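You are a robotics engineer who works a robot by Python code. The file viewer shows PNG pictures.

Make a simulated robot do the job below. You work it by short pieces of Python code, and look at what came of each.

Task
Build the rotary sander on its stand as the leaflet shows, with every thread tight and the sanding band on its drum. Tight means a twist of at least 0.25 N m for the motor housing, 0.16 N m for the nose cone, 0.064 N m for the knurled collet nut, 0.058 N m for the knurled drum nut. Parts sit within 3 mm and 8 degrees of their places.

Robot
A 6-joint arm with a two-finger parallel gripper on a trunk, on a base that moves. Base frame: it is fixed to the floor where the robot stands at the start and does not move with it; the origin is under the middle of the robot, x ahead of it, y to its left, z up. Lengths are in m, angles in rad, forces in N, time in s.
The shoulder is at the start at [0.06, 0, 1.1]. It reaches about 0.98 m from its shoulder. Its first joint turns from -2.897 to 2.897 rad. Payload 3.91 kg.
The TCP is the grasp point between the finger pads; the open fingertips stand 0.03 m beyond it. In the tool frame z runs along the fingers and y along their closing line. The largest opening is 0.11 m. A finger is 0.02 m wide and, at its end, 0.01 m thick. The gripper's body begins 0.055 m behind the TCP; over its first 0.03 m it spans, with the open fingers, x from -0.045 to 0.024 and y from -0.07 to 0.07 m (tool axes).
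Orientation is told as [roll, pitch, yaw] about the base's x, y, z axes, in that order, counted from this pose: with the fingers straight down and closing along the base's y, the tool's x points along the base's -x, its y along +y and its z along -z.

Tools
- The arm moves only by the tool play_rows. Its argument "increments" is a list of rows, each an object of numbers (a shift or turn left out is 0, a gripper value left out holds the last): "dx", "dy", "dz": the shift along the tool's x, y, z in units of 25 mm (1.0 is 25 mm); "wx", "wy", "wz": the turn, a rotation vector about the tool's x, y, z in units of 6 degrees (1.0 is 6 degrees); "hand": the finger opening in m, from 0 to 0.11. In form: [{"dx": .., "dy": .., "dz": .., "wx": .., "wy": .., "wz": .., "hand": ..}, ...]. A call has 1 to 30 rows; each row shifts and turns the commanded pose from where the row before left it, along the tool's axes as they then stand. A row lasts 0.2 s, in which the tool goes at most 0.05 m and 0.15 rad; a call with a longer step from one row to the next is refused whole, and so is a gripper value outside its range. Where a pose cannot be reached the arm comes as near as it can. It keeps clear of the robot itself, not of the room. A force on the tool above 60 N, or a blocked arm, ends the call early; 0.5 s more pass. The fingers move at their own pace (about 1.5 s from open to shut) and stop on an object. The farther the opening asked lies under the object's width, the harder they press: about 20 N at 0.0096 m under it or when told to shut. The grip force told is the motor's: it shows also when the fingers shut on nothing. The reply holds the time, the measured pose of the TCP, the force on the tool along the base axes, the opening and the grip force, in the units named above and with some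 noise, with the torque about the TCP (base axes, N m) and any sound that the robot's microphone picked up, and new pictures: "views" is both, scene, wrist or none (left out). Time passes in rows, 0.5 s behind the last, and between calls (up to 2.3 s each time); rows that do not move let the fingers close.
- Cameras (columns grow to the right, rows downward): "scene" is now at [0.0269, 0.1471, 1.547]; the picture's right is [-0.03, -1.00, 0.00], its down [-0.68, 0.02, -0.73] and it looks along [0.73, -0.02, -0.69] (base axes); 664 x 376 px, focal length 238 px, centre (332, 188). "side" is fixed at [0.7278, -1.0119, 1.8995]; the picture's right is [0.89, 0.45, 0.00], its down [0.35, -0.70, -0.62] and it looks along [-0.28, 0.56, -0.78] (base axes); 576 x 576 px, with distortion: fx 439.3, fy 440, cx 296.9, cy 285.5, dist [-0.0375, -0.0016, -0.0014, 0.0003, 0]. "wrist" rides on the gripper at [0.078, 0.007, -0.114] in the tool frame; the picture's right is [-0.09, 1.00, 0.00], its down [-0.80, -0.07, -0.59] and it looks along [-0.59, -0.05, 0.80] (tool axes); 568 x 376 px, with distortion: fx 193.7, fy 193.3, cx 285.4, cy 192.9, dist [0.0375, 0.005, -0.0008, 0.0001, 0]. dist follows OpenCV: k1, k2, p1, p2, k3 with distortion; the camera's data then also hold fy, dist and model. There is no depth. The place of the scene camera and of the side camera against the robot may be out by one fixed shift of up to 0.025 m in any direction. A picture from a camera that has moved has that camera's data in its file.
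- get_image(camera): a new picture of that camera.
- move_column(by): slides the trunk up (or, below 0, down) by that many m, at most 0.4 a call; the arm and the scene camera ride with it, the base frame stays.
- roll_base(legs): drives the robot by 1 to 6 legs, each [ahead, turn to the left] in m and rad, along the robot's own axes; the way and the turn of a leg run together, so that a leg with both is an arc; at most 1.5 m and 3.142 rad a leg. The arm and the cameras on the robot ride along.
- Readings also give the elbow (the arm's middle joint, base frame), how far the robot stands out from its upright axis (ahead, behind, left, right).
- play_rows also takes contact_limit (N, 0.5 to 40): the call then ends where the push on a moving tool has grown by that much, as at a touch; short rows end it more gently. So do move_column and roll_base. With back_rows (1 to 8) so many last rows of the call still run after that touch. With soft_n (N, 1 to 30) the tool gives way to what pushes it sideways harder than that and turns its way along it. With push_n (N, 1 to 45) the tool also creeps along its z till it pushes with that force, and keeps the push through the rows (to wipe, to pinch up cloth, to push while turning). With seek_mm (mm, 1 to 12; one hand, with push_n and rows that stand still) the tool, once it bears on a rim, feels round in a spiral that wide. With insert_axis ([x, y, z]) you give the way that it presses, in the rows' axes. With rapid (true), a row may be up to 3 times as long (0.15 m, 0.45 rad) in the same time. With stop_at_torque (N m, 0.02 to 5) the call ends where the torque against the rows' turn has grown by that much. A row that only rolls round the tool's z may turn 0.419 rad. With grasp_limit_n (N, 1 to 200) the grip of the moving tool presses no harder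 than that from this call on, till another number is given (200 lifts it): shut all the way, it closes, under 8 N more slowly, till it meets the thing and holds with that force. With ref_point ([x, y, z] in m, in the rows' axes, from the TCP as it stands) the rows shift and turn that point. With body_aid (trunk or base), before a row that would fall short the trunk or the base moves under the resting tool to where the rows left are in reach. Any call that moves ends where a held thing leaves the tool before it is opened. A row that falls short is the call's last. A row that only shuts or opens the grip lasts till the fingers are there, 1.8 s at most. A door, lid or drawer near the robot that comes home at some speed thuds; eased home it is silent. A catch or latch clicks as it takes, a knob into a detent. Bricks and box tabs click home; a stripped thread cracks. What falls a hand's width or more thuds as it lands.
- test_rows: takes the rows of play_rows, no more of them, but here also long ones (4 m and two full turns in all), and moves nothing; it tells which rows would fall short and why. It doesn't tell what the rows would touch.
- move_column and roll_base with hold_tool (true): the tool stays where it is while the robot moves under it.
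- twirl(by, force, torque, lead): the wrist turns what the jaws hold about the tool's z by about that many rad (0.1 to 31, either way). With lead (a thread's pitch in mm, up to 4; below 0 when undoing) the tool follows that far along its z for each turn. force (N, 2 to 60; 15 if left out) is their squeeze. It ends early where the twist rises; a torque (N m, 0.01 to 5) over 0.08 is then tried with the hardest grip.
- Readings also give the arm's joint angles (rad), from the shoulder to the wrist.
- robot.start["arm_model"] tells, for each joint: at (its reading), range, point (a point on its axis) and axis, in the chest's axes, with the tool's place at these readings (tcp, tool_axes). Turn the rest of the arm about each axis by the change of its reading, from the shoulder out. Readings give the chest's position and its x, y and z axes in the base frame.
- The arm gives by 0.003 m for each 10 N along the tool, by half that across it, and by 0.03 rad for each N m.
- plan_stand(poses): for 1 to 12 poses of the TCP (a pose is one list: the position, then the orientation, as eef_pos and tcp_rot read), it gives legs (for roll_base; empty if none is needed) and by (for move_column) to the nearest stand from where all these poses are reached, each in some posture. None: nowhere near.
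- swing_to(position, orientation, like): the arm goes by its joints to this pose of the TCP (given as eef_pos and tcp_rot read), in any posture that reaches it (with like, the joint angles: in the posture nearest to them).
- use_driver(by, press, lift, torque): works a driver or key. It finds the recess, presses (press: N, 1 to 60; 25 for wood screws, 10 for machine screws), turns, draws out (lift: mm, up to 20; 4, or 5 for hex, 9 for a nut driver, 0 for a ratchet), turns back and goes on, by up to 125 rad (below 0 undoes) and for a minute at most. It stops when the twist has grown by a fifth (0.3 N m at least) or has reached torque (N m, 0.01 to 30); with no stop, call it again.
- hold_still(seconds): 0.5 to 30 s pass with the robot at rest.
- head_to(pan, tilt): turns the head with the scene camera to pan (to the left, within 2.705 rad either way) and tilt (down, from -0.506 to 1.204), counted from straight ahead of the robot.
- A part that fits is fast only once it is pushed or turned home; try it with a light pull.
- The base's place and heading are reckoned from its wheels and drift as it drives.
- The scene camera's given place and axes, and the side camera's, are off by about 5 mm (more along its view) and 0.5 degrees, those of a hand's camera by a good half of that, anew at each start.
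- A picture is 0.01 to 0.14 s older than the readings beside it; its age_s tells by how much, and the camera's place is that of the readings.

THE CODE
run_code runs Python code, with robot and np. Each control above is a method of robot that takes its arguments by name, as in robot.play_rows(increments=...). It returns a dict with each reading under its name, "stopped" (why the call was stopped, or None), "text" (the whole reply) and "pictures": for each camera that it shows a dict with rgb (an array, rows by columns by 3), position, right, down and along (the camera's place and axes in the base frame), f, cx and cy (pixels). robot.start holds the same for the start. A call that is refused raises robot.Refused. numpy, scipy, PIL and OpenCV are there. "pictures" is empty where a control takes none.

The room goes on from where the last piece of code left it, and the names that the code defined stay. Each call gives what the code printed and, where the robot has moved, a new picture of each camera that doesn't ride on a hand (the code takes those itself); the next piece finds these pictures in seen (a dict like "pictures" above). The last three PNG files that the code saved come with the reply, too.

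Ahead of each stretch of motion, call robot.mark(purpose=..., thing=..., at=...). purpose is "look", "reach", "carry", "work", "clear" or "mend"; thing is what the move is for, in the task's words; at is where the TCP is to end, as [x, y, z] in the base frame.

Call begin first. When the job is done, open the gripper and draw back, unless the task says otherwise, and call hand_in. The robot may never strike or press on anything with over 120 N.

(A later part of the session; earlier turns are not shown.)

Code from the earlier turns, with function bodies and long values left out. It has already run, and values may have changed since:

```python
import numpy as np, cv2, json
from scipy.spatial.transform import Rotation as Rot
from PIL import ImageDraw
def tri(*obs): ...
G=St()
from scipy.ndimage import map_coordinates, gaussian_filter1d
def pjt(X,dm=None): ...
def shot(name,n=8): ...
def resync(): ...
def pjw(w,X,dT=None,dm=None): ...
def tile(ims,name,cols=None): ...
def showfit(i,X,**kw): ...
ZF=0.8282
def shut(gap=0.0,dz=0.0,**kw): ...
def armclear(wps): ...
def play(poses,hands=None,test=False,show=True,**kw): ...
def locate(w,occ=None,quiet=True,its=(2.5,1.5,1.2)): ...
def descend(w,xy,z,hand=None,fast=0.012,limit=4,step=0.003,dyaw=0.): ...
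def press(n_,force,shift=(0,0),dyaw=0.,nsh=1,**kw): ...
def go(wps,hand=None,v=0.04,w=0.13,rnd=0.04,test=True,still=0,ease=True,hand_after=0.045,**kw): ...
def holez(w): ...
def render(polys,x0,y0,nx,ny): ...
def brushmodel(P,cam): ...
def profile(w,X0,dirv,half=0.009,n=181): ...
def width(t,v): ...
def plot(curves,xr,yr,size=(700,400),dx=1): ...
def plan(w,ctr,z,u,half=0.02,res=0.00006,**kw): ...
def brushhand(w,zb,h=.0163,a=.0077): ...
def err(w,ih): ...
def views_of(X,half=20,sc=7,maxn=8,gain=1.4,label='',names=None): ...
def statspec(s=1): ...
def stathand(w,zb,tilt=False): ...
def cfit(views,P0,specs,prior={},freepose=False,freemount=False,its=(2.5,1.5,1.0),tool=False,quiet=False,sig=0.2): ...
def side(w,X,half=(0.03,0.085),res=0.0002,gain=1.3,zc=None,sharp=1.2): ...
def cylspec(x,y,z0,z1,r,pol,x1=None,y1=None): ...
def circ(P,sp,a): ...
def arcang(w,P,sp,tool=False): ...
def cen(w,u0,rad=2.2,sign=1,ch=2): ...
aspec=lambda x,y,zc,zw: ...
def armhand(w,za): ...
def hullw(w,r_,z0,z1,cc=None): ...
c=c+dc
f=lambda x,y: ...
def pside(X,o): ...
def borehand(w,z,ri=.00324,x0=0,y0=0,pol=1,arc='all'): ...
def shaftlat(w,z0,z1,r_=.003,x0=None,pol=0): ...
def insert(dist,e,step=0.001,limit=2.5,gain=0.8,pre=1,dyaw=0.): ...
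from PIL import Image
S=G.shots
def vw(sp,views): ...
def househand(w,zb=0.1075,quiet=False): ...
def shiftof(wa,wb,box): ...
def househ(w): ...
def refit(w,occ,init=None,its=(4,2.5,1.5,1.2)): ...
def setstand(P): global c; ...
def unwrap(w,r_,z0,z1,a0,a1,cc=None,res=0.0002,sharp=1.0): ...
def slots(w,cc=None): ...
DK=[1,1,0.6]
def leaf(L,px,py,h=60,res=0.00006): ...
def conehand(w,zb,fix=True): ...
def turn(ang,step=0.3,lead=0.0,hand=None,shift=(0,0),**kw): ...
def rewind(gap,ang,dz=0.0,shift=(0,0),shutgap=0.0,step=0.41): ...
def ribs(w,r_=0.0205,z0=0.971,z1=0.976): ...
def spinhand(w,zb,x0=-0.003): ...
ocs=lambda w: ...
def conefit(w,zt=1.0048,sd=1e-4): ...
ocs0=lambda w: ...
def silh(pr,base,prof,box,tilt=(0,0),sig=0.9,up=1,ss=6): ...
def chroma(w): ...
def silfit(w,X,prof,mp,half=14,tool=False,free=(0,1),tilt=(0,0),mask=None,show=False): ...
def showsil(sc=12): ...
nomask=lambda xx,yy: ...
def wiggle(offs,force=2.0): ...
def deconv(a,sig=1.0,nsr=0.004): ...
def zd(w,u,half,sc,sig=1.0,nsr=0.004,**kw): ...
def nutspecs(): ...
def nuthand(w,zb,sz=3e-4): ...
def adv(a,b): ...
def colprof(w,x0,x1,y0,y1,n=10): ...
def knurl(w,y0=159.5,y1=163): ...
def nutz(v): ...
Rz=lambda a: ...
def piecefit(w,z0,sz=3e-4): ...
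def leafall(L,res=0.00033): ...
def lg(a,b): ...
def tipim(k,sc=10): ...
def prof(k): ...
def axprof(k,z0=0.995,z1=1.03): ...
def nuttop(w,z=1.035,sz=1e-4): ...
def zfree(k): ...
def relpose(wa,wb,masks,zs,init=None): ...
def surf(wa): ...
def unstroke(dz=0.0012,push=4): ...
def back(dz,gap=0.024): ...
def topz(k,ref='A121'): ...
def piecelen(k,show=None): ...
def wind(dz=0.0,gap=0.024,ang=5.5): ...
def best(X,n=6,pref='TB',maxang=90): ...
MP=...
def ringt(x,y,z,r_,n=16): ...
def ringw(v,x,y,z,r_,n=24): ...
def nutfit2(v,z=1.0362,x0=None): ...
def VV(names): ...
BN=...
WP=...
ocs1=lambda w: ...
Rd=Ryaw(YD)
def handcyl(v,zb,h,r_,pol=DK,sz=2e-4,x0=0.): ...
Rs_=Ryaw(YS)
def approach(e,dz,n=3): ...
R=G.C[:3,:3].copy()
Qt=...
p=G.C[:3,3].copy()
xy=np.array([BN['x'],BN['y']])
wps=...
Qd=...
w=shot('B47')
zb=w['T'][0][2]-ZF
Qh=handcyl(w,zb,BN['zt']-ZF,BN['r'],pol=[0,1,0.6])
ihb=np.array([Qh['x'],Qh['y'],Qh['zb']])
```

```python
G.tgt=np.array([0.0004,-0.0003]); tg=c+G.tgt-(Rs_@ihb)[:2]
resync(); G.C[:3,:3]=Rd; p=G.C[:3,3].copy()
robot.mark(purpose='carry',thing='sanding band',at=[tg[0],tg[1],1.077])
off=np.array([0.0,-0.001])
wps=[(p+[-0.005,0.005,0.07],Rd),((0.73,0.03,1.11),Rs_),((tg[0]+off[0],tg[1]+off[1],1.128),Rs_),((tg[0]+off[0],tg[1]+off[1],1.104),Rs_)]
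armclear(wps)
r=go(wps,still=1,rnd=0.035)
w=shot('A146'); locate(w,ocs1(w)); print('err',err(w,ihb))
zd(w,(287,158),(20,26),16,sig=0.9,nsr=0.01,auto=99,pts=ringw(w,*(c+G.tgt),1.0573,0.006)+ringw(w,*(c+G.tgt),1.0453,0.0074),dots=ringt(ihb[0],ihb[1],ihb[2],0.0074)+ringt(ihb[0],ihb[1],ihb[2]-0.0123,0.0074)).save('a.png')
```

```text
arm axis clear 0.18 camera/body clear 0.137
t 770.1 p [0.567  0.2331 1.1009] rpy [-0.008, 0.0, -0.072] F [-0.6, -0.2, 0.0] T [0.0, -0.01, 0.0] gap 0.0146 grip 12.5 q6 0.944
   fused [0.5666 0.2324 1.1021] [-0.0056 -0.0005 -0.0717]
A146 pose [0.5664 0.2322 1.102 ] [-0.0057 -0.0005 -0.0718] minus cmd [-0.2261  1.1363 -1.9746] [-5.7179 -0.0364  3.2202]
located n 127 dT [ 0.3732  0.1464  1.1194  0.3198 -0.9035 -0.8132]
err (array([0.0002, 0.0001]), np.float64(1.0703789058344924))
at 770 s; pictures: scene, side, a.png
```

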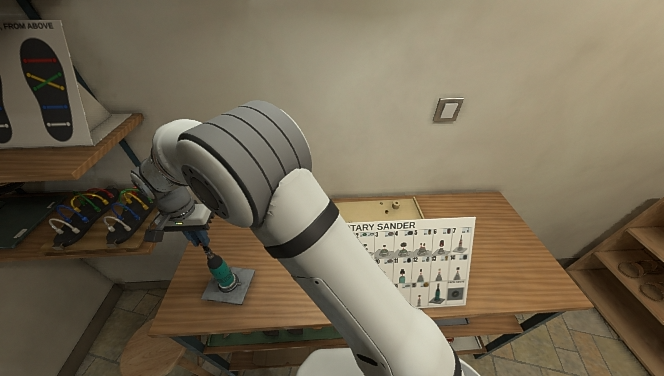

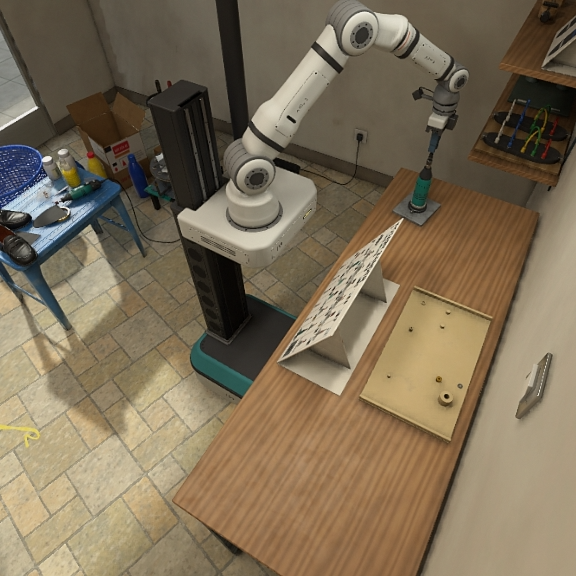

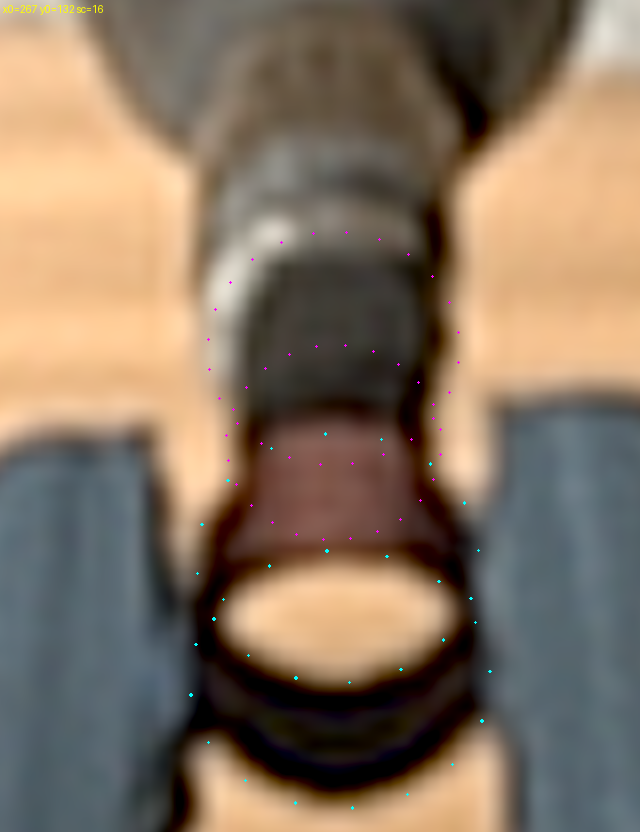

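```python
p=G.C[:3,3].copy(); R=G.C[:3,:3].copy()
zs=[0.003,0.007,0.010]+list(0.010+0.001*np.arange(1,20))
r=play([(p-[0.0001,0.0001,z],R) for z in zs],contact_limit=2.0)
w=shot('A147'); locate(w,ocs1(w)); print('err',err(w,ihb))
zd(w,(287,160),(20,26),16,sig=0.9,nsr=0.01,auto=99,pts=ringw(w,*(c+G.tgt),1.0573,0.006)+ringw(w,*(c+G.tgt),1.0453,0.0074)).save('a.png')
```

```text
t 774.9 p [0.5676 0.2332 1.0777] rpy [-0.008, 0.0, -0.072] F [-0.4, -0.3, 1.0] T [0.03, 0.02, 0.03] gap 0.0146 grip 12.2 q6 0.944
   >> stopped in row 22: the force on the tool changed by as much as was asked; the commanded pose now lies on the row's line, as far along as the tool got
   fused [0.5677 0.2324 1.0775] [-0.0065  0.0003 -0.0728]
A147 pose [0.5677 0.2324 1.0776] [-0.0064  0.     -0.0724] minus cmd [ 1.2446  1.4865 -1.7711] [-6.3596  0.5072  2.5695]
located n 125 dT [ 0.3426  0.3997  0.4244  0.7212 -0.7629 -0.5071]
err (array([0.0015, 0.0006]), np.float64(1.0452945711926334))
at 775 s; pictures: scene, side, a.png
```

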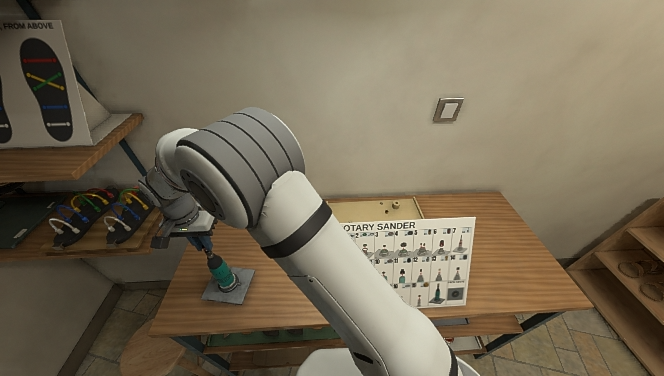

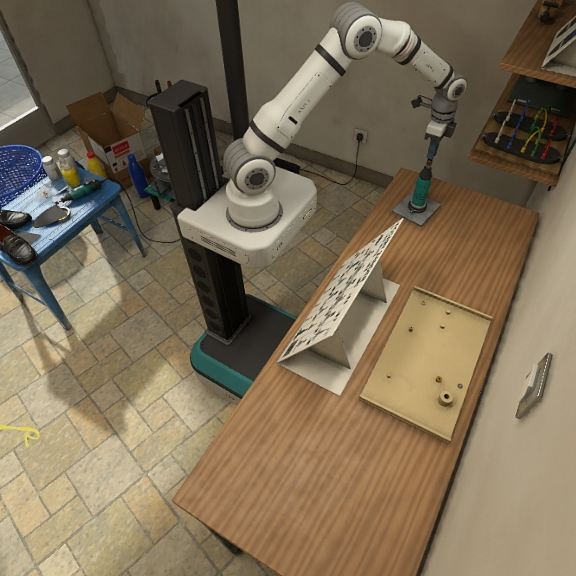

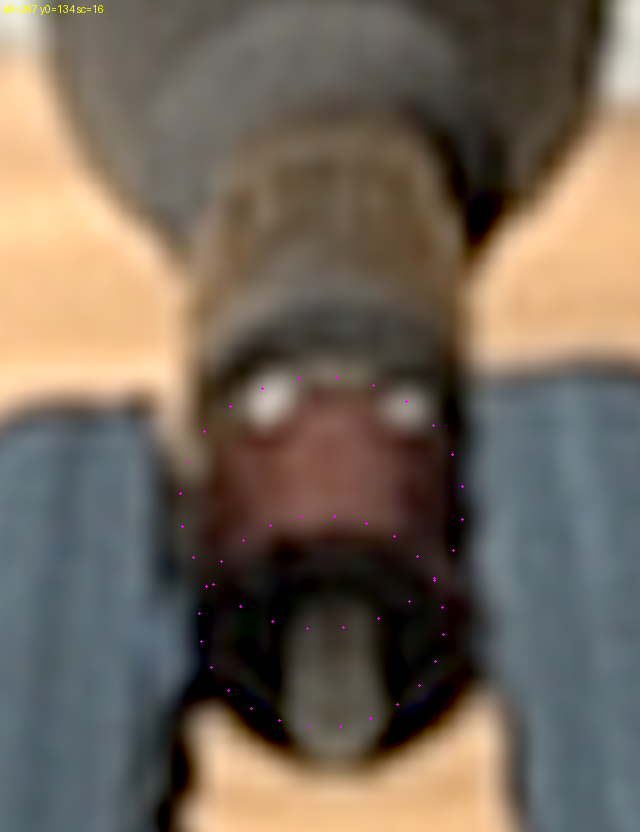

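```python
r=press(5,5,shift=(-0.001,-0.0004),nsh=2)
robot.mark(purpose='clear',thing='sanding band',at=[c[0],c[1],1.103])
p=G.C[:3,3].copy(); R=G.C[:3,:3].copy()
r=play([(p+[0,0,0.0012],R),(p+[0,0,0.0012],R)]+[(p+[0,0,z],R) for z in(0.008,0.019,0.028,0.028)],[0.023]*6)
w=shot('A148'); locate(w,ocs1(w))
Qt=cfit([dict(w,occ=[])],dict(x=c[0],y=c[1],zt=1.0575,r=0.0074),[('x','y','zt','r','far',[0,1,.6]),cylspec('x','y','zt-0.008','zt','r',[0,1,.6])],prior=dict(zt=0,r=1e-4),its=(2,1.5,1.2)); print('band',(np.array([Qt['x'],Qt['y']])-c)*1e3)
zd(w,(287,156),(20,26),16,sig=0.9,nsr=0.01,auto=99,pts=ringw(w,*(c+G.tgt),1.0575,0.0074)+ringw(w,*(c+G.tgt),1.067,0.0018,12)).save('a.png')
```

```text
t 776.1 p [0.5659 0.232  1.0782] rpy [-0.004, -0.004, -0.071] F [-0.08, 0.1, 4.66] T [0.01, -0.01, -0.01] gap 0.0146 grip 13.0 q6 0.946
   fused [0.5663 0.232  1.0783] [-0.0034 -0.0035 -0.0716]
t 777.6 p [0.5669 0.2313 1.1023] rpy [-0.004, -0.004, -0.071] F [1.3, 0.0, -0.1] T [-0.04, -0.02, 0.03] gap 0.0226 grip 0.0 q6 0.944
   fused [0.5671 0.2308 1.1027] [-0.0047 -0.0028 -0.0718]
A148 pose [0.5671 0.2311 1.1027] [-0.0043 -0.0029 -0.0719] minus cmd [ 1.6062  0.5769 -5.4723] [-4.5055 -2.5445  3.1059]
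located n 127 dT [-0.2062  0.5588  0.8907  1.1338  0.1746 -0.7917]
fit n 21 mad px 0.107 x=567.67(0.15) y=231.61(0.10) r=7.45(0.08)
band [ 0.7381 -0.6736]
at 778 s; pictures: scene, side, a.png
```

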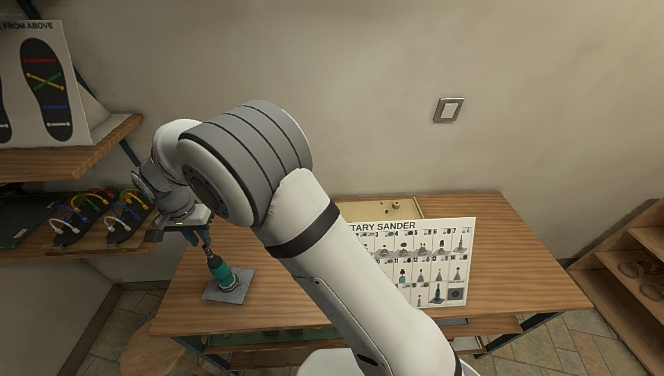

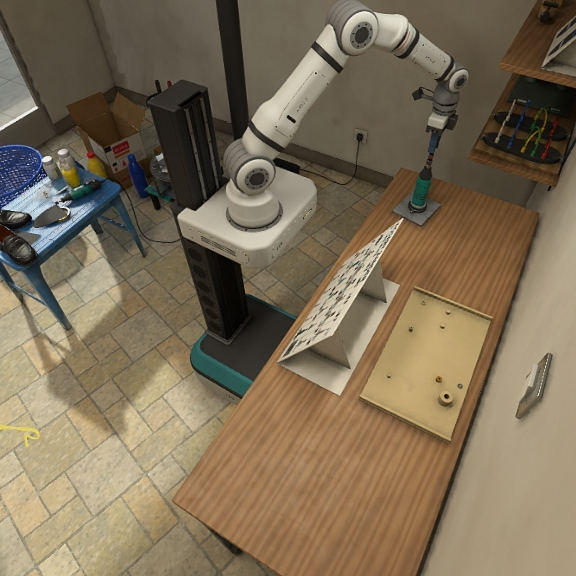

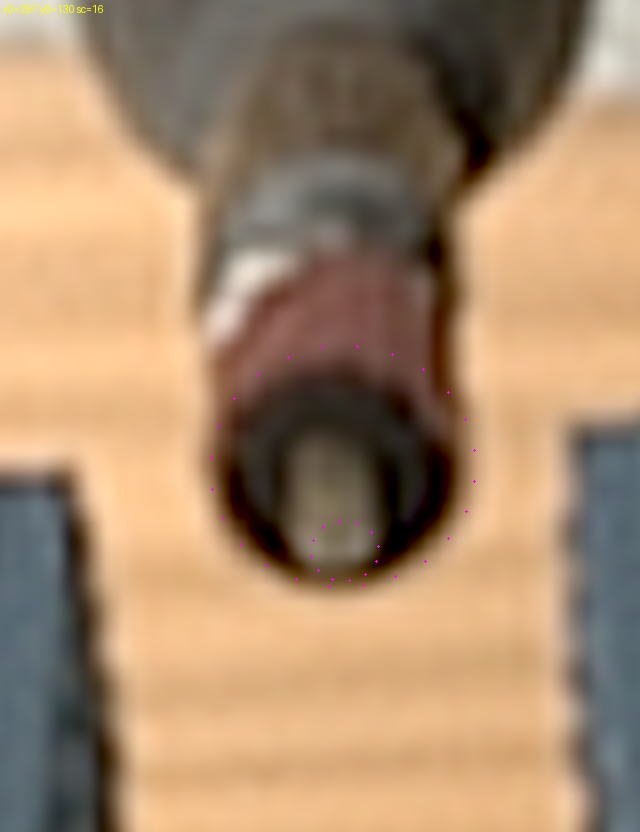

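```python
resync(); G.C[:3,:3]=Rot.from_rotvec([-0.002,-0.001,0]).as_matrix()@Rs_; p=G.C[:3,3].copy()
xy=np.array([WP['x'],WP['y']])
wps=[(p+[0.004,-0.004,0.012],Rd),((0.74,0.0,1.09),Rd),((xy[0]-0.015,xy[1]+0.02,0.94),Rd),((xy[0]+0.001,xy[1]+0.001,0.870),Rd)]
armclear(wps)
robot.mark(purpose='reach',thing='washer',at=[xy[0],xy[1],0.8582])
r=go(wps,still=1)
w=shot('B48')
WB=[1,0.3,-1]
Qd=cfit([w],dict(x=WP['x'],y=WP['y'],zt=WP['zt'],r=WP['r']),[('x','y','zt','r','far',WB),('x','y',ZF,'r','near',WB)],prior=dict(zt=1e-4,r=1e-4),its=(4,2.5,1.5))
showfit(0,[Qd['x'],Qd['y'],0.83],half=35,sc=10).save('a.png')
```

```text
arm axis clear 0.155 camera/body clear 0.133
t 782.5 p [ 0.8742 -0.3791  0.8698] rpy [-0.001, -0.002, -0.077] F [0.6, -0.9, -0.3] T [0.01, -0.02, 0.0] gap 0.0226 grip 0.0 q6 -0.143
   fused [ 0.8747 -0.3804  0.8699] [-0.0008 -0.0005 -0.077 ]
B48 pose [ 0.8747 -0.3797  0.8696] [-0.0005 -0.0002 -0.0765] minus cmd [-0.8993  0.8694 -0.3666] [-0.5288 -0.1841 -1.5403]
fit n 20 mad px 0.095 x=874.76(0.12) y=-381.60(0.13) zt=829.46(0.10) r=6.78(0.08)
at 782 s; pictures: scene, side, a.png
```

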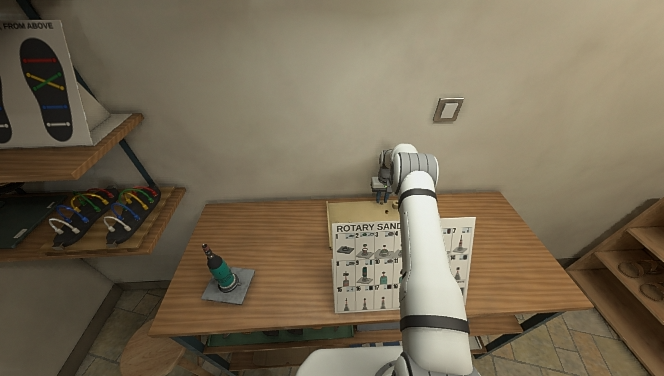

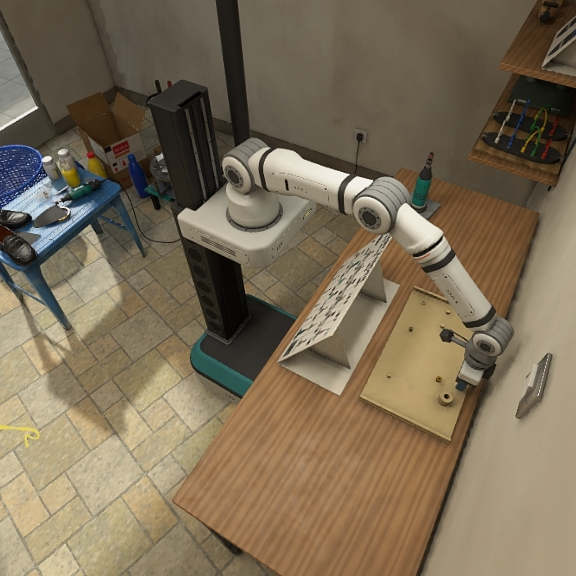

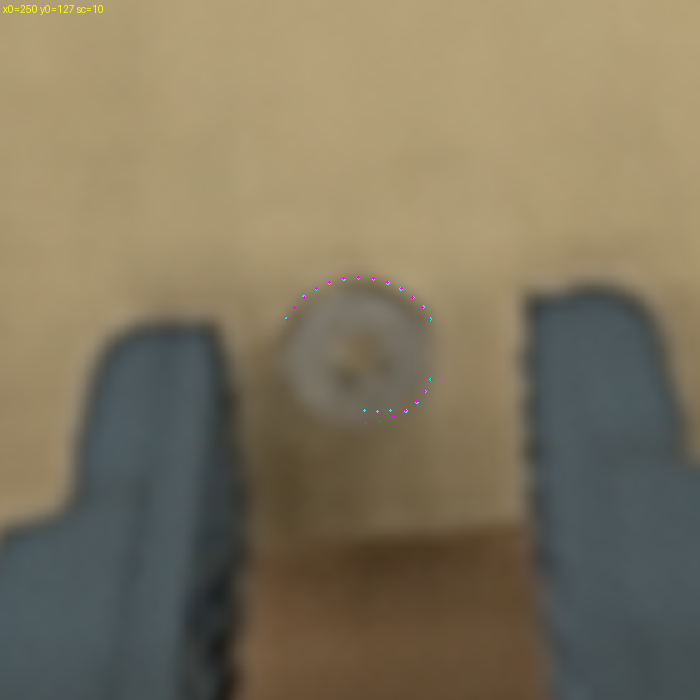

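```python
a=w['T'][0]; p=G.C[:3,3].copy(); R=G.C[:3,:3].copy(); sh=np.r_[np.array([Qd['x'],Qd['y']])-a[:2],0]
zs=[0.003,0.006,0.0085]+list(0.0085+0.0008*np.arange(1,10))
r=play([(p+sh*min(1,(i+1)/2)-[0,0,z],R) for i,z in enumerate(zs)],contact_limit=1.8)
w=shot('B49')
def washhand(v,zt,x0=0.,sz=1e-4,pol=WB):
    return cfit([v],dict(x=x0,y=0.,zt=zt,r=WP['r']),[('x','y','zt','r','far',pol),('x','y','zt+0.0013','r','near',pol)],prior=dict(zt=sz,r=1e-4),tool=True,its=(3,2,1.5))
Qh=washhand(w,0.0287)
showfit(0,[Qh['x'],Qh['y'],0.029],half=30,sc=12).save('a.png')
```

```text
t 784.9 p [ 0.8745 -0.3813  0.8576] rpy [-0.001, -0.002, -0.077] F [-0.2, -0.1, 0.7] T [0.01, 0.0, 0.03] gap 0.0226 grip 0.1 q6 -0.147
   >> stopped in row 10: the force on the tool changed by as much as was asked; the commanded pose now lies on the row's line, as far along as the tool got
   fused [ 0.8742 -0.3814  0.8578] [ 0.0004  0.001  -0.0759]
B49 pose [ 0.8739 -0.3814  0.8578] [ 0.0004  0.0007 -0.0761] minus cmd [-1.734   1.1082 -0.0747] [ 0.4248  0.6667 -1.1301]
fit n 23 mad px 0.133 x=-0.47(0.12) y=0.26(0.12) zt=28.69(0.10) r=6.88(0.07)
at 785 s; pictures: scene, side, a.png
```

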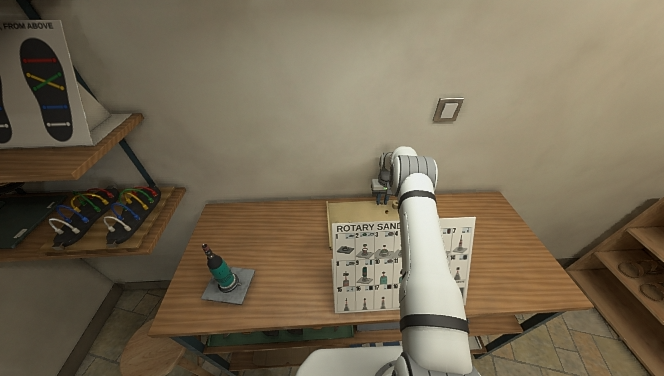

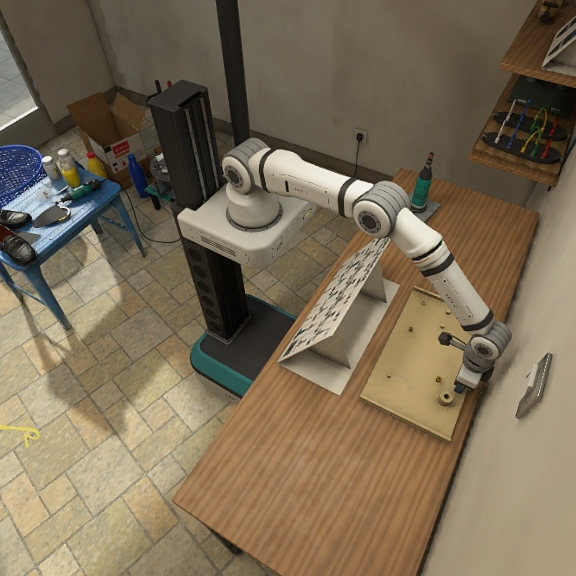

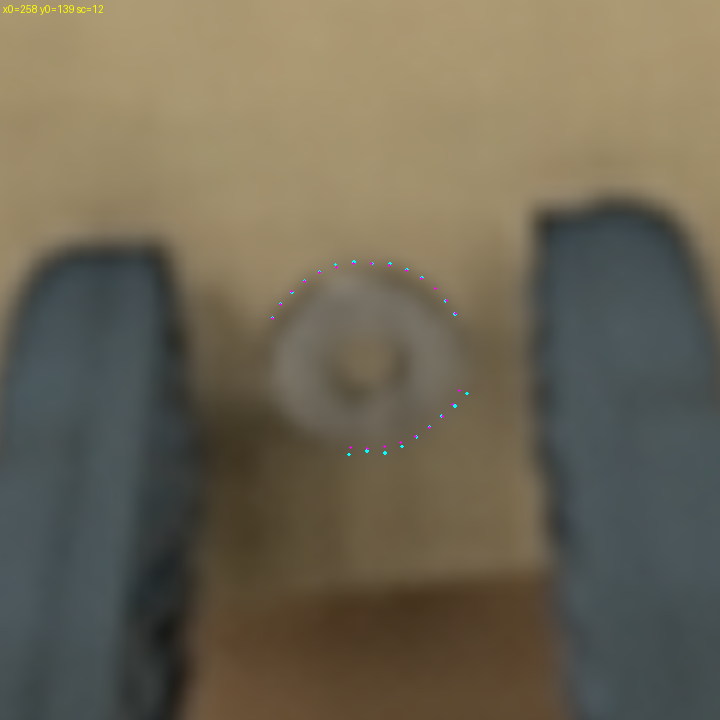

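```python
p=G.C[:3,3].copy(); R=G.C[:3,:3].copy()
r=play([(p,R),(p,R)],[None,0.0065],push_n=1.5)
w=shot('B50'); Qh=washhand(w,0.0287); i1=showfit(0,[Qh['x'],Qh['y'],0.029],half=24,sc=12)
tile([i1],'a.png')
```

```text
t 787.0 p [ 0.8748 -0.3812  0.8576] rpy [-0.001, 0.0, -0.077] F [-0.41, 0.0, 1.1] T [-0.03, 0.04, -0.03] gap 0.0124 grip 11.5 q6 -0.147
   fused [ 0.8751 -0.3815  0.8585] [ 0.0002  0.0007 -0.0759]
B50 pose [ 0.8747 -0.3814  0.8583] [ 0.0003  0.0005 -0.0761] minus cmd [-0.9872  1.0296 -0.2386] [ 0.3602  0.5021 -1.1028]
fit n 11 mad px 0.119 x=-0.41(0.17) y=-0.11(0.23) zt=28.70(0.10) r=6.76(0.10)
at 787 s; pictures: scene, side, a.png
```

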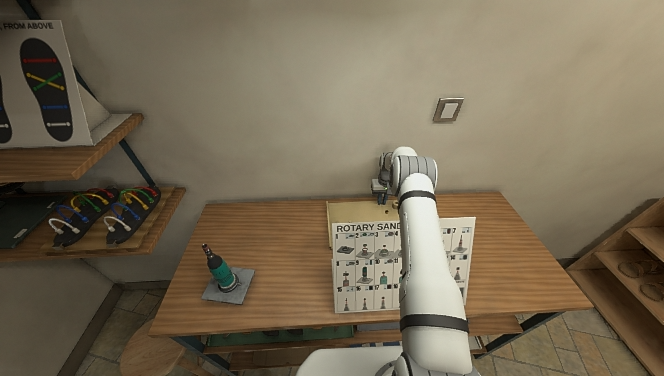

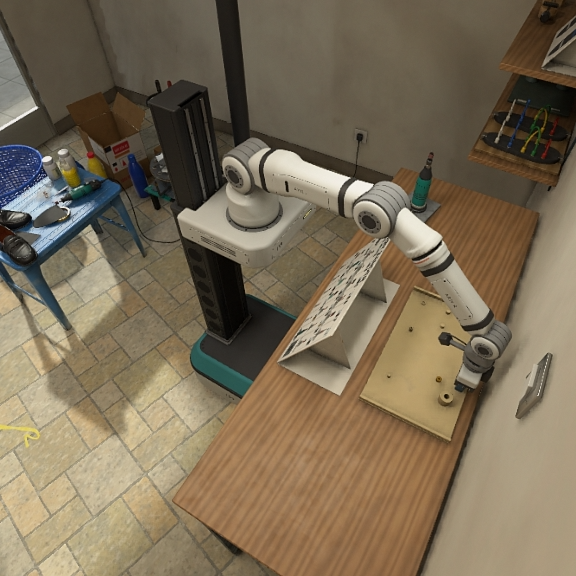

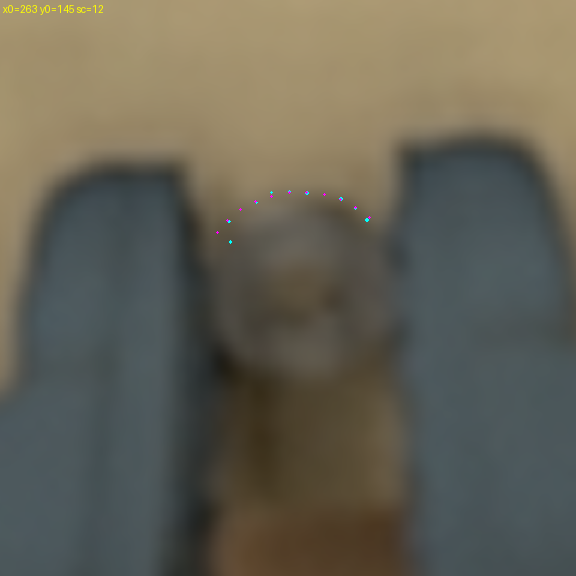

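```python
tg=c+G.tgt
robot.mark(purpose='carry',thing='washer',at=[tg[0],tg[1],1.087])
p=G.C[:3,3].copy(); R=G.C[:3,:3].copy()
r=play([(p+[0,0,z],R) for z in(0.002,0.006,0.011)])
w=shot('B51'); Qh=washhand(w,0.0287)
tile([zd(S[k],(287,168),(18,18),16,sig=0.9,nsr=0.01,auto=99,pts=ringt(-0.0004,0,0.0287,0.0068,24)) for k in('B50','B51')],'a.png')
```

```text
t 788.1 p [ 0.8746 -0.3804  0.8681] rpy [-0.001, -0.002, -0.077] F [-0.4, -0.6, -0.3] T [0.01, 0.02, -0.02] gap 0.0124 grip 11.4 q6 -0.147
   fused [ 0.8745 -0.3811  0.8684] [ 0.0003  0.0005 -0.0759]
B51 pose [ 0.8742 -0.381   0.8683] [ 0.0003  0.0006 -0.0764] minus cmd [-1.4096  1.4994 -1.2297] [ 0.336   0.5482 -1.3849]
fit n 11 mad px 0.165 x=1.35(0.18) y=-1.84(0.20) zt=28.70(0.10) r=6.77(0.10)
at 788 s; pictures: scene, side, a.png
```

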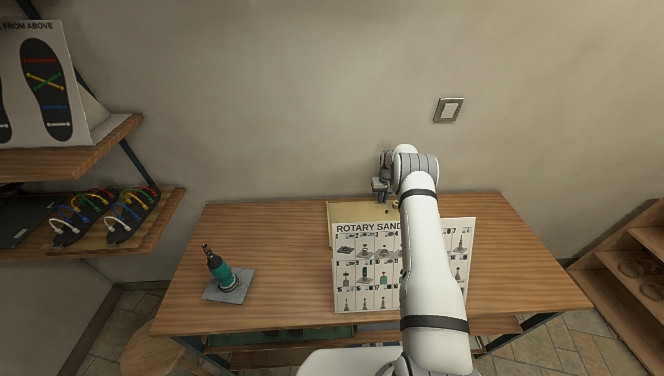

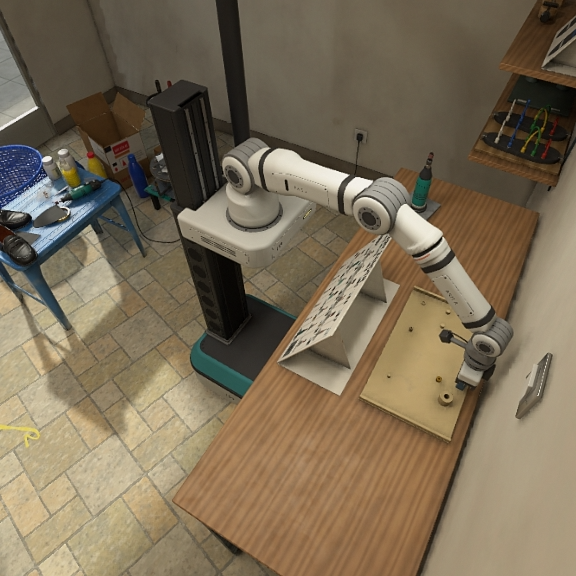

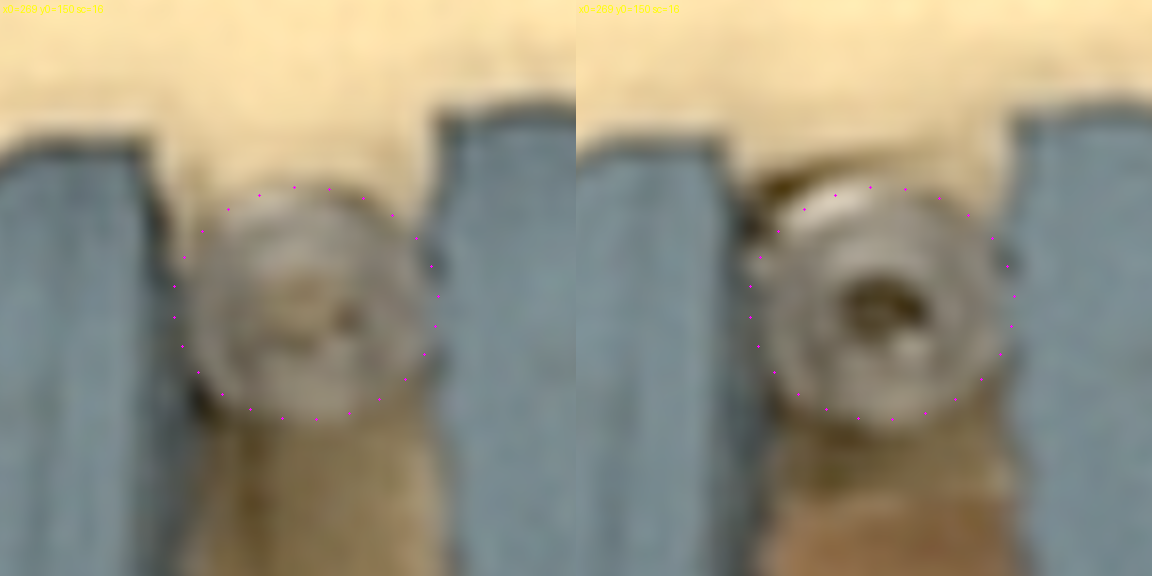

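```python
ihw=np.array([-0.0005,0.0,0.030]); G.tgt=np.array([0.0005,-0.0005]); tg=c+G.tgt-(Rs_@ihw)[:2]
resync(); G.C[:3,:3]=Rd; p=G.C[:3,3].copy()
off=np.array([-0.0005,-0.001])
wps=[(p+[-0.012,0.012,0.07],Rd),((0.74,0.0,1.11),Rs_),((tg[0]+off[0],tg[1]+off[1],1.125),Rs_),((tg[0]+off[0],tg[1]+off[1],1.103),Rs_)]
r=go(wps,still=1,rnd=0.035)
w=shot('A149'); locate(w,ocs1(w)); print('err',err(w,ihw))
zd(w,(287,162),(18,22),20,sig=0.9,nsr=0.01,auto=99,pts=ringw(w,*(c+G.tgt),1.0575,0.0074)+ringw(w,*(c+G.tgt),1.067,0.0018,12),dots=ringt(ihw[0],0,0.0287,0.0068,24)+ringt(ihw[0],0,0.0287,0.0022,12)).save('a.png')
```

```text
t 793.2 p [0.5665 0.2302 1.1038] rpy [-0.001, 0.0, -0.077] F [0.2, -0.7, -0.5] T [0.03, 0.02, 0.01] gap 0.0124 grip 11.6 q6 0.941
   fused [0.567  0.2303 1.104 ] [ 0.0007  0.0014 -0.0772]
A149 pose [0.5671 0.2305 1.104 ] [ 0.0008  0.0009 -0.077 ] minus cmd [ 0.6315 -0.3739  1.    ] [ 0.8965  0.8513 -2.0499]
located n 127 dT [ 0.0877  0.186   0.9802  0.3902 -0.3755 -0.6948]
err (array([ 0.0002, -0.0012]), np.float64(1.0749800238181664))
at 793 s; pictures: scene, side, a.png
```

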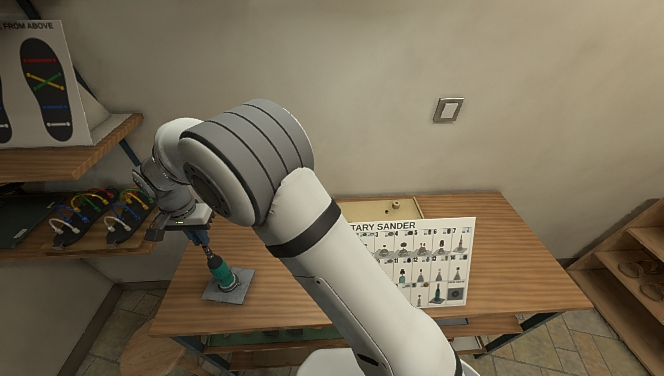

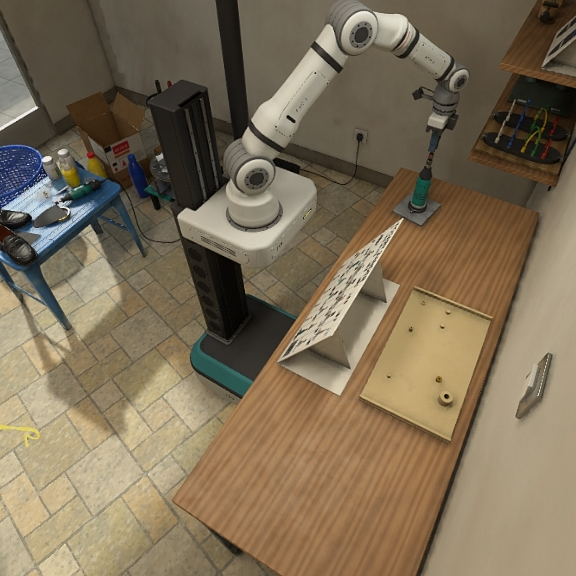

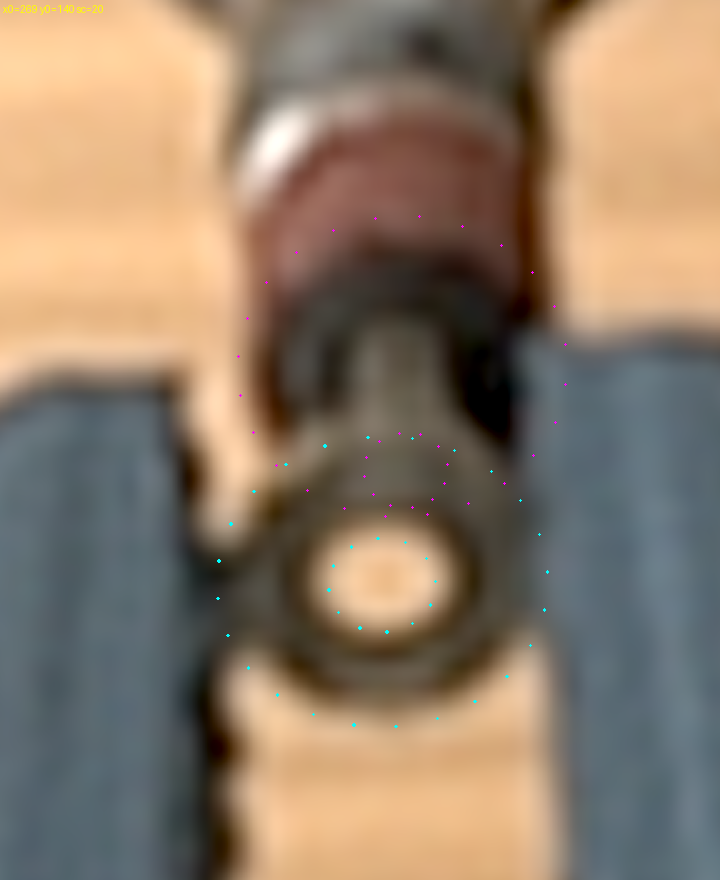

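```python
e,z=err(w,ihw)
r=approach((0.0002,-0.001),z-1.0688)
w=shot('A150'); locate(w,ocs1(w)); print('err',err(w,ihw))
zd(w,(287,162),(18,22),20,sig=0.9,nsr=0.01,auto=99,pts=ringw(w,*(c+G.tgt),1.0575,0.0074)+ringw(w,*(c+G.tgt),1.067,0.0018,12),dots=ringt(ihw[0],0,0.0287,0.0068,24)+ringt(ihw[0],0,0.0287,0.0022,12)).save('a.png')
```

```text
t 794.2 p [0.5677 0.2312 1.0975] rpy [-0.001, -0.002, -0.077] F [1.0, 1.0, 0.5] T [0.0, 0.03, -0.02] gap 0.0124 grip 11.4 q6 0.941
   fused [0.5679 0.2308 1.0975] [ 0.0001 -0.0002 -0.0765]
A150 pose [0.5679 0.2311 1.0976] [ 0.0007 -0.0001 -0.0765] minus cmd [ 1.6311 -0.7735  0.7889] [ 0.7134 -0.198  -1.5029]
located n 126 dT [-0.1611  0.5311  0.9076  1.045   0.1532 -0.4351]
err (array([ 0.0008, -0.0002]), np.float64(1.068516490936059))
at 794 s; pictures: scene, side, a.png
```

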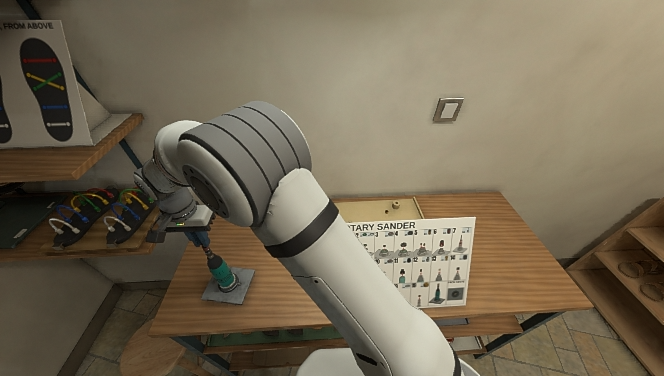

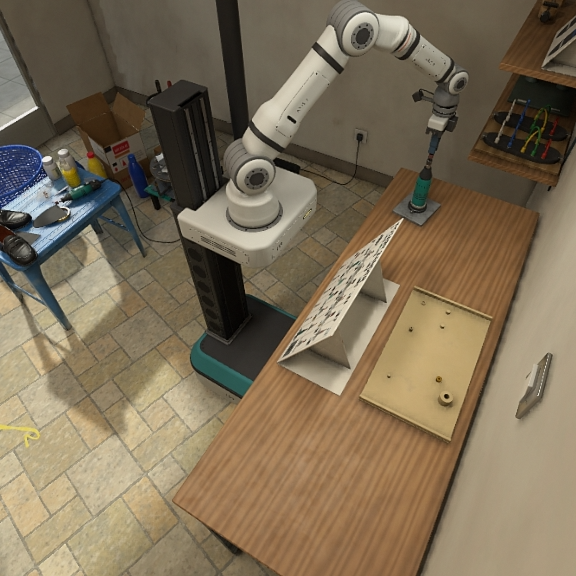

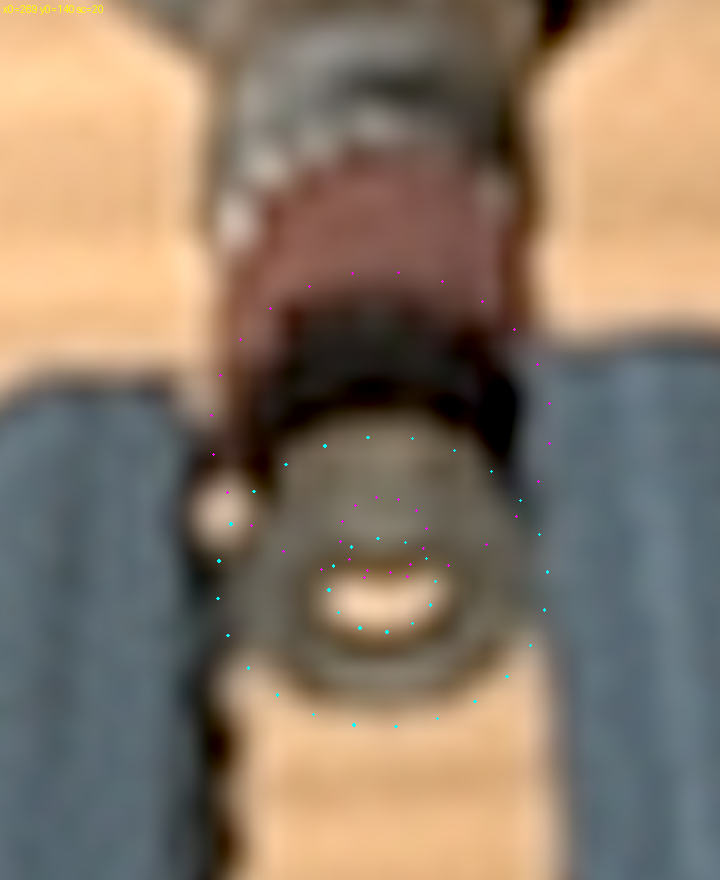

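```python
r=insert(0.013,(0.0006,0.0),step=0.0008,limit=1.5,gain=1.0)
w=shot('A151'); locate(w,ocs1(w)); print('err',err(w,ihw))
zd(w,(287,164),(18,22),20,sig=0.9,nsr=0.01,auto=99,pts=ringw(w,*(c+G.tgt),1.0575,0.0074)+ringw(w,*(c+G.tgt),1.067,0.0018,12),dots=ringt(ihw[0],0,0.0287,0.0068,24)+ringt(ihw[0],0,0.0287,0.0022,12)).save('a.png')
```

```text
t 795.4 p [0.5668 0.2319 1.0971] rpy [-0.001, -0.002, -0.077] F [-0.4, 0.0, 1.1] T [-0.01, -0.02, -0.02] gap 0.0124 grip 11.3 q6 0.942
   >> stopped in row 4: the force on the tool changed by as much as was asked; the commanded pose now lies on the row's line, as far along as the tool got
   fused [0.5668 0.2314 1.0972] [-0.0003  0.0001 -0.0759]
A151 pose [0.5668 0.2317 1.0973] [ 0.      0.0003 -0.0758] minus cmd [ 1.1173 -0.0831  0.8039] [ 0.0388  0.3101 -0.8314]
located n 126 dT [ 0.1809  0.2886  0.9562  0.5806 -0.492  -0.5676]
err (array([0.    , 0.0002]), np.float64(1.068249270071064))
at 795 s; pictures: scene, side, a.png
```

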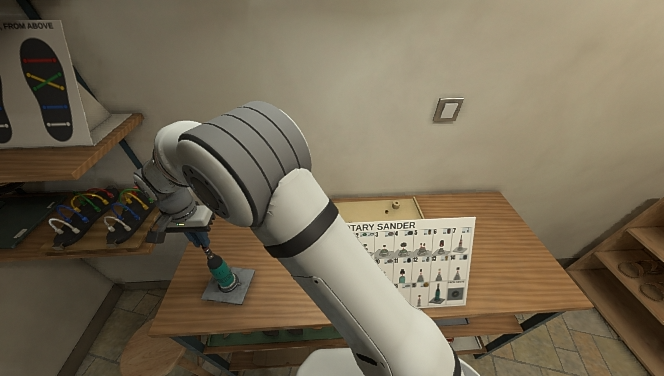

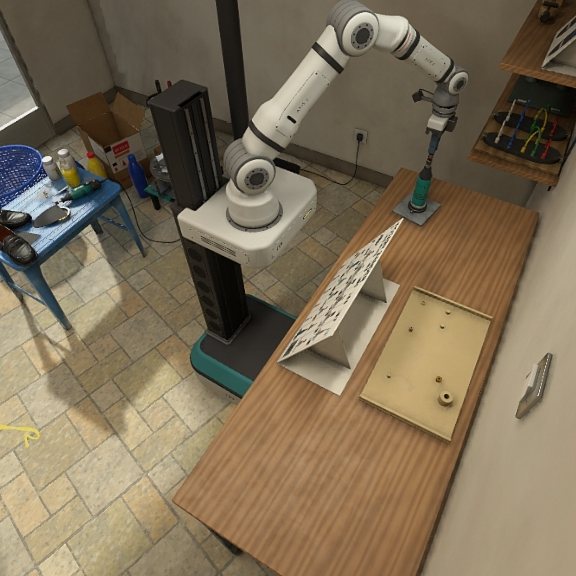

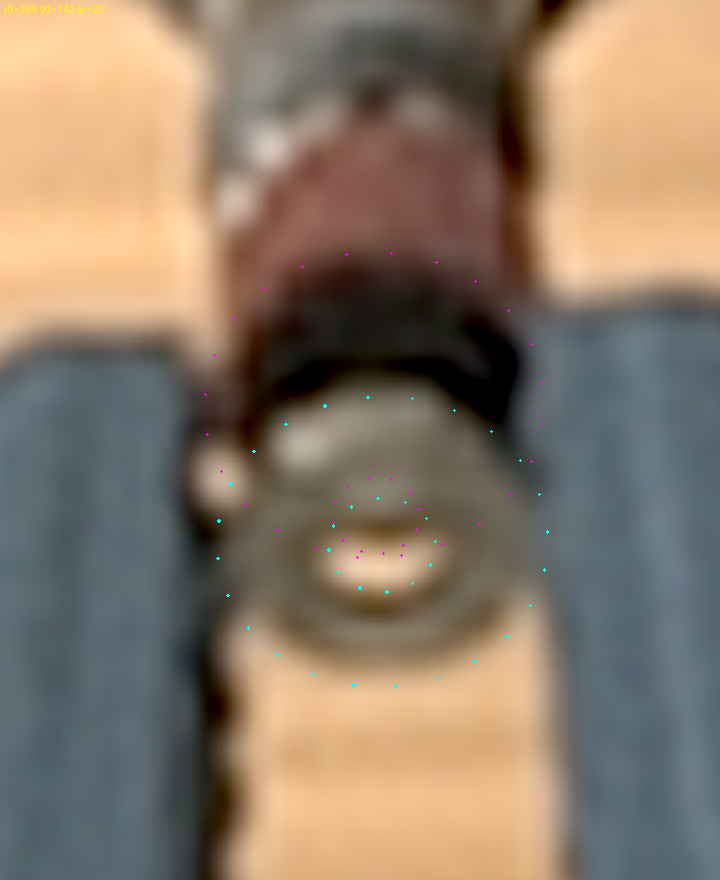

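```python
ocs0_=ocs0; ocs0=ocs1
wa=S['A148']; Xs=surf(wa)
for k in['A145','A146','A147','A144','A143','A149','A150','A151']:
    o=relpose(wa,S[k],[Xs],None); print(k,np.round(wa['T'][0]*1e3+o[0][:3],2),o[0][3:],np.round(S[k]['T'][0]*1e3,2))
print(shiftof(S['A150'],S['A151'],(277,140,298,154)),shiftof(S['A150'],S['A151'],(281,165,295,178)))
tile([zd(S[k],(287,164),(14,20),16,sig=0.9,nsr=0.01,auto=99) for k in('A149','A150','A151')],'a.png')
```

```text
A145 [ 566.03  231.58 1102.75] [ 8.75 -1.85  0.7 ] [ 566.68  231.92 1102.93]
A146 [ 566.47  232.27 1103.22] [-2.22  0.8  -0.97] [ 566.75  232.32 1103.14]
A147 [ 567.57  232.9  1078.13] [-3.77  0.31 -1.19] [ 568.09  232.82 1078.06]
A144 [ 566.33  232.1  1078.62] [ 6.49 -2.04  0.61] [ 567.15  232.13 1079.12]
A143 [ 567.11  231.3  1102.23] [ 7.27 -0.9   0.81] [ 567.54  231.67 1102.55]
A149 [ 567.22  230.57 1104.94] [ 4.85  3.14 -4.76] [ 567.15  230.64 1104.98]
A150 [ 566.44  231.2  1097.59] [ 7.24 -2.23 -2.96] [ 567.7   231.58 1098.52]
A151 [ 565.68  231.39 1097.18] [ 7.2  -2.43 -3.09] [ 566.93  232.03 1098.25]
[0.04 0.7  0.83] [-0.05  0.1   1.05]
at 795 s; pictures: a.png
```

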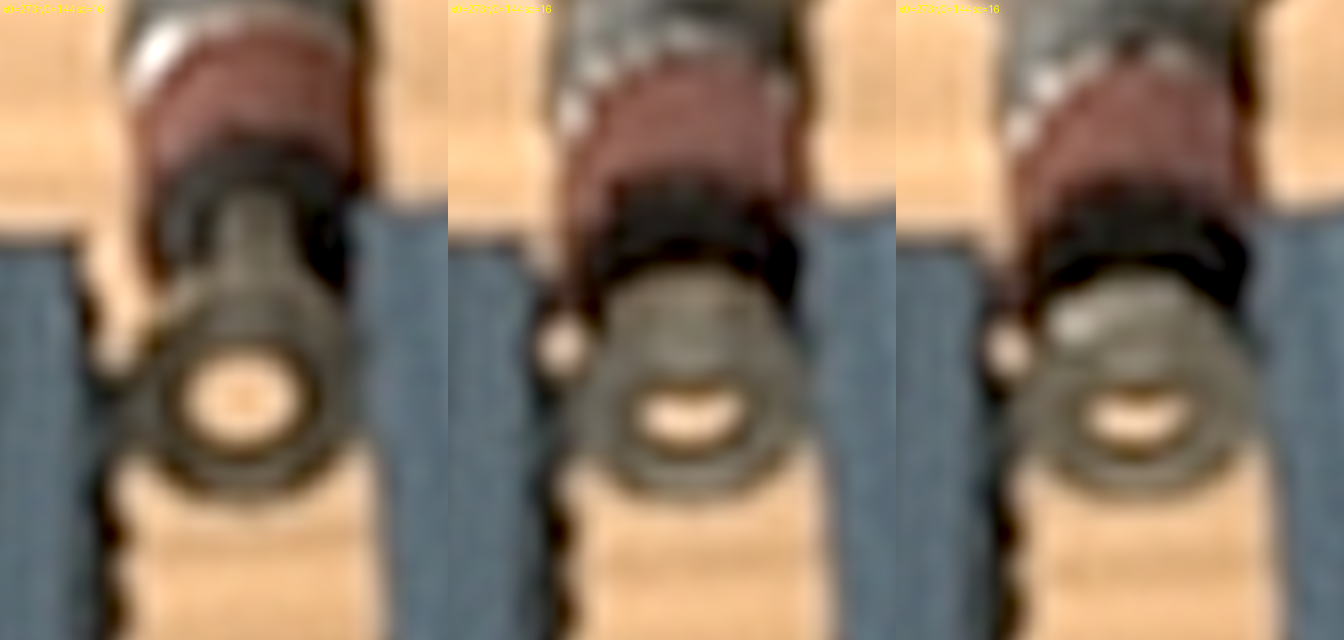

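```python
im=Image.new('RGB',(1400,700),'white'); dr=ImageDraw.Draw(im)
for k,col in (('A149','red'),('A150','green'),('A151','blue')):
    v=S[k]; g=(v['rgbf'][...,0]/255.)**2.2; ys=np.arange(148,182,0.1); bg=g[179:183,285:290].mean()
    pf=np.mean([map_coordinates(g,[ys,287.6+dx+0*ys],order=3) for dx in(-0.5,0,0.5)],0)/bg
    dr.line([(float((y-148)*40),float(690-p_*600)) for y,p_ in zip(ys,pf)],fill=col)
    sub=g[163:174,282:294]/bg; base=np.percentile(sub,25); m=np.clip(sub-base,0,None); yy,xx=np.mgrid[163:174,282:294]
    print(k,'area px',round(m.sum()/(1-base),2),'centroid',round((m*xx).sum()/m.sum(),2),round((m*yy).sum()/m.sum(),2),'base',round(base,2))
for y in range(148,182): dr.line([(y-148)*40,690,(y-148)*40,700],fill='black'); dr.text(((y-148)*40+2,680),str(y),fill='black')
im.save('a.png')
print('hole top/bottom centre',pjt([ihw[0],0,0.0287]),pjt([ihw[0],0,0.030]),'px/mm x',(pjt([ihw[0]-0.001,0,0.03])-pjt([ihw[0],0,0.03])),'y',(pjt([ihw[0],0.001,0.03])-pjt([ihw[0],0,0.03])))
for k in('A150','A151'): print(k,'rod top',pjw(S[k],[*(c+G.tgt),1.0675]),'band far',pjw(S[k],[c[0]+G.tgt[0]+0.0074,c[1]+G.tgt[1],1.0575]))
# rod length from the tray views
pts={}
for k in('B9','B8','B13','B12','B10','B11','B42'):
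    v=S[k]; u=pjw(v,[MP['x'],MP['y'],0.8735])[0]; x0,y0=int(u[0]),int(u[1]); 
    if not(6<x0<560 and 6<y0<368): continue
    g=v['rgbf'][y0-4:y0+6,x0-4:x0+6,2]; m=np.clip(g-np.percentile(g,80),0,None); yy,xx=np.mgrid[y0-4:y0+6,x0-4:x0+6]; pts[k]=np.array([(m*xx).sum()/m.sum(),(m*yy).sum()/m.sum()])
print(tri(*[(S[k],pts[k]) for k in('B9','B8','B10','B11') if k in pts]))
```

```text
A149 area px 20.46 centroid 287.41 168.32 base 0.05
A150 area px 9.82 centroid 287.61 169.51 base 0.08
A151 area px 9.4 centroid 287.18 168.93 base 0.1
hole top/bottom centre [[287.6209 168.7763]] [[287.6055 167.9974]] px/mm x [[0.1015 1.0543]] y [[ 1.2048 -0.0975]]
A150 rod top [[287.6689 166.5531]] band far [[288.8665 168.3261]]
A151 rod top [[287.3299 167.5889]] band far [[288.5576 169.2817]]
(array([ 0.7063, -0.2735,  0.8746]), [0.0006, 0.0008, 0.0014, 0.0009])
at 795 s; pictures: a.png
```

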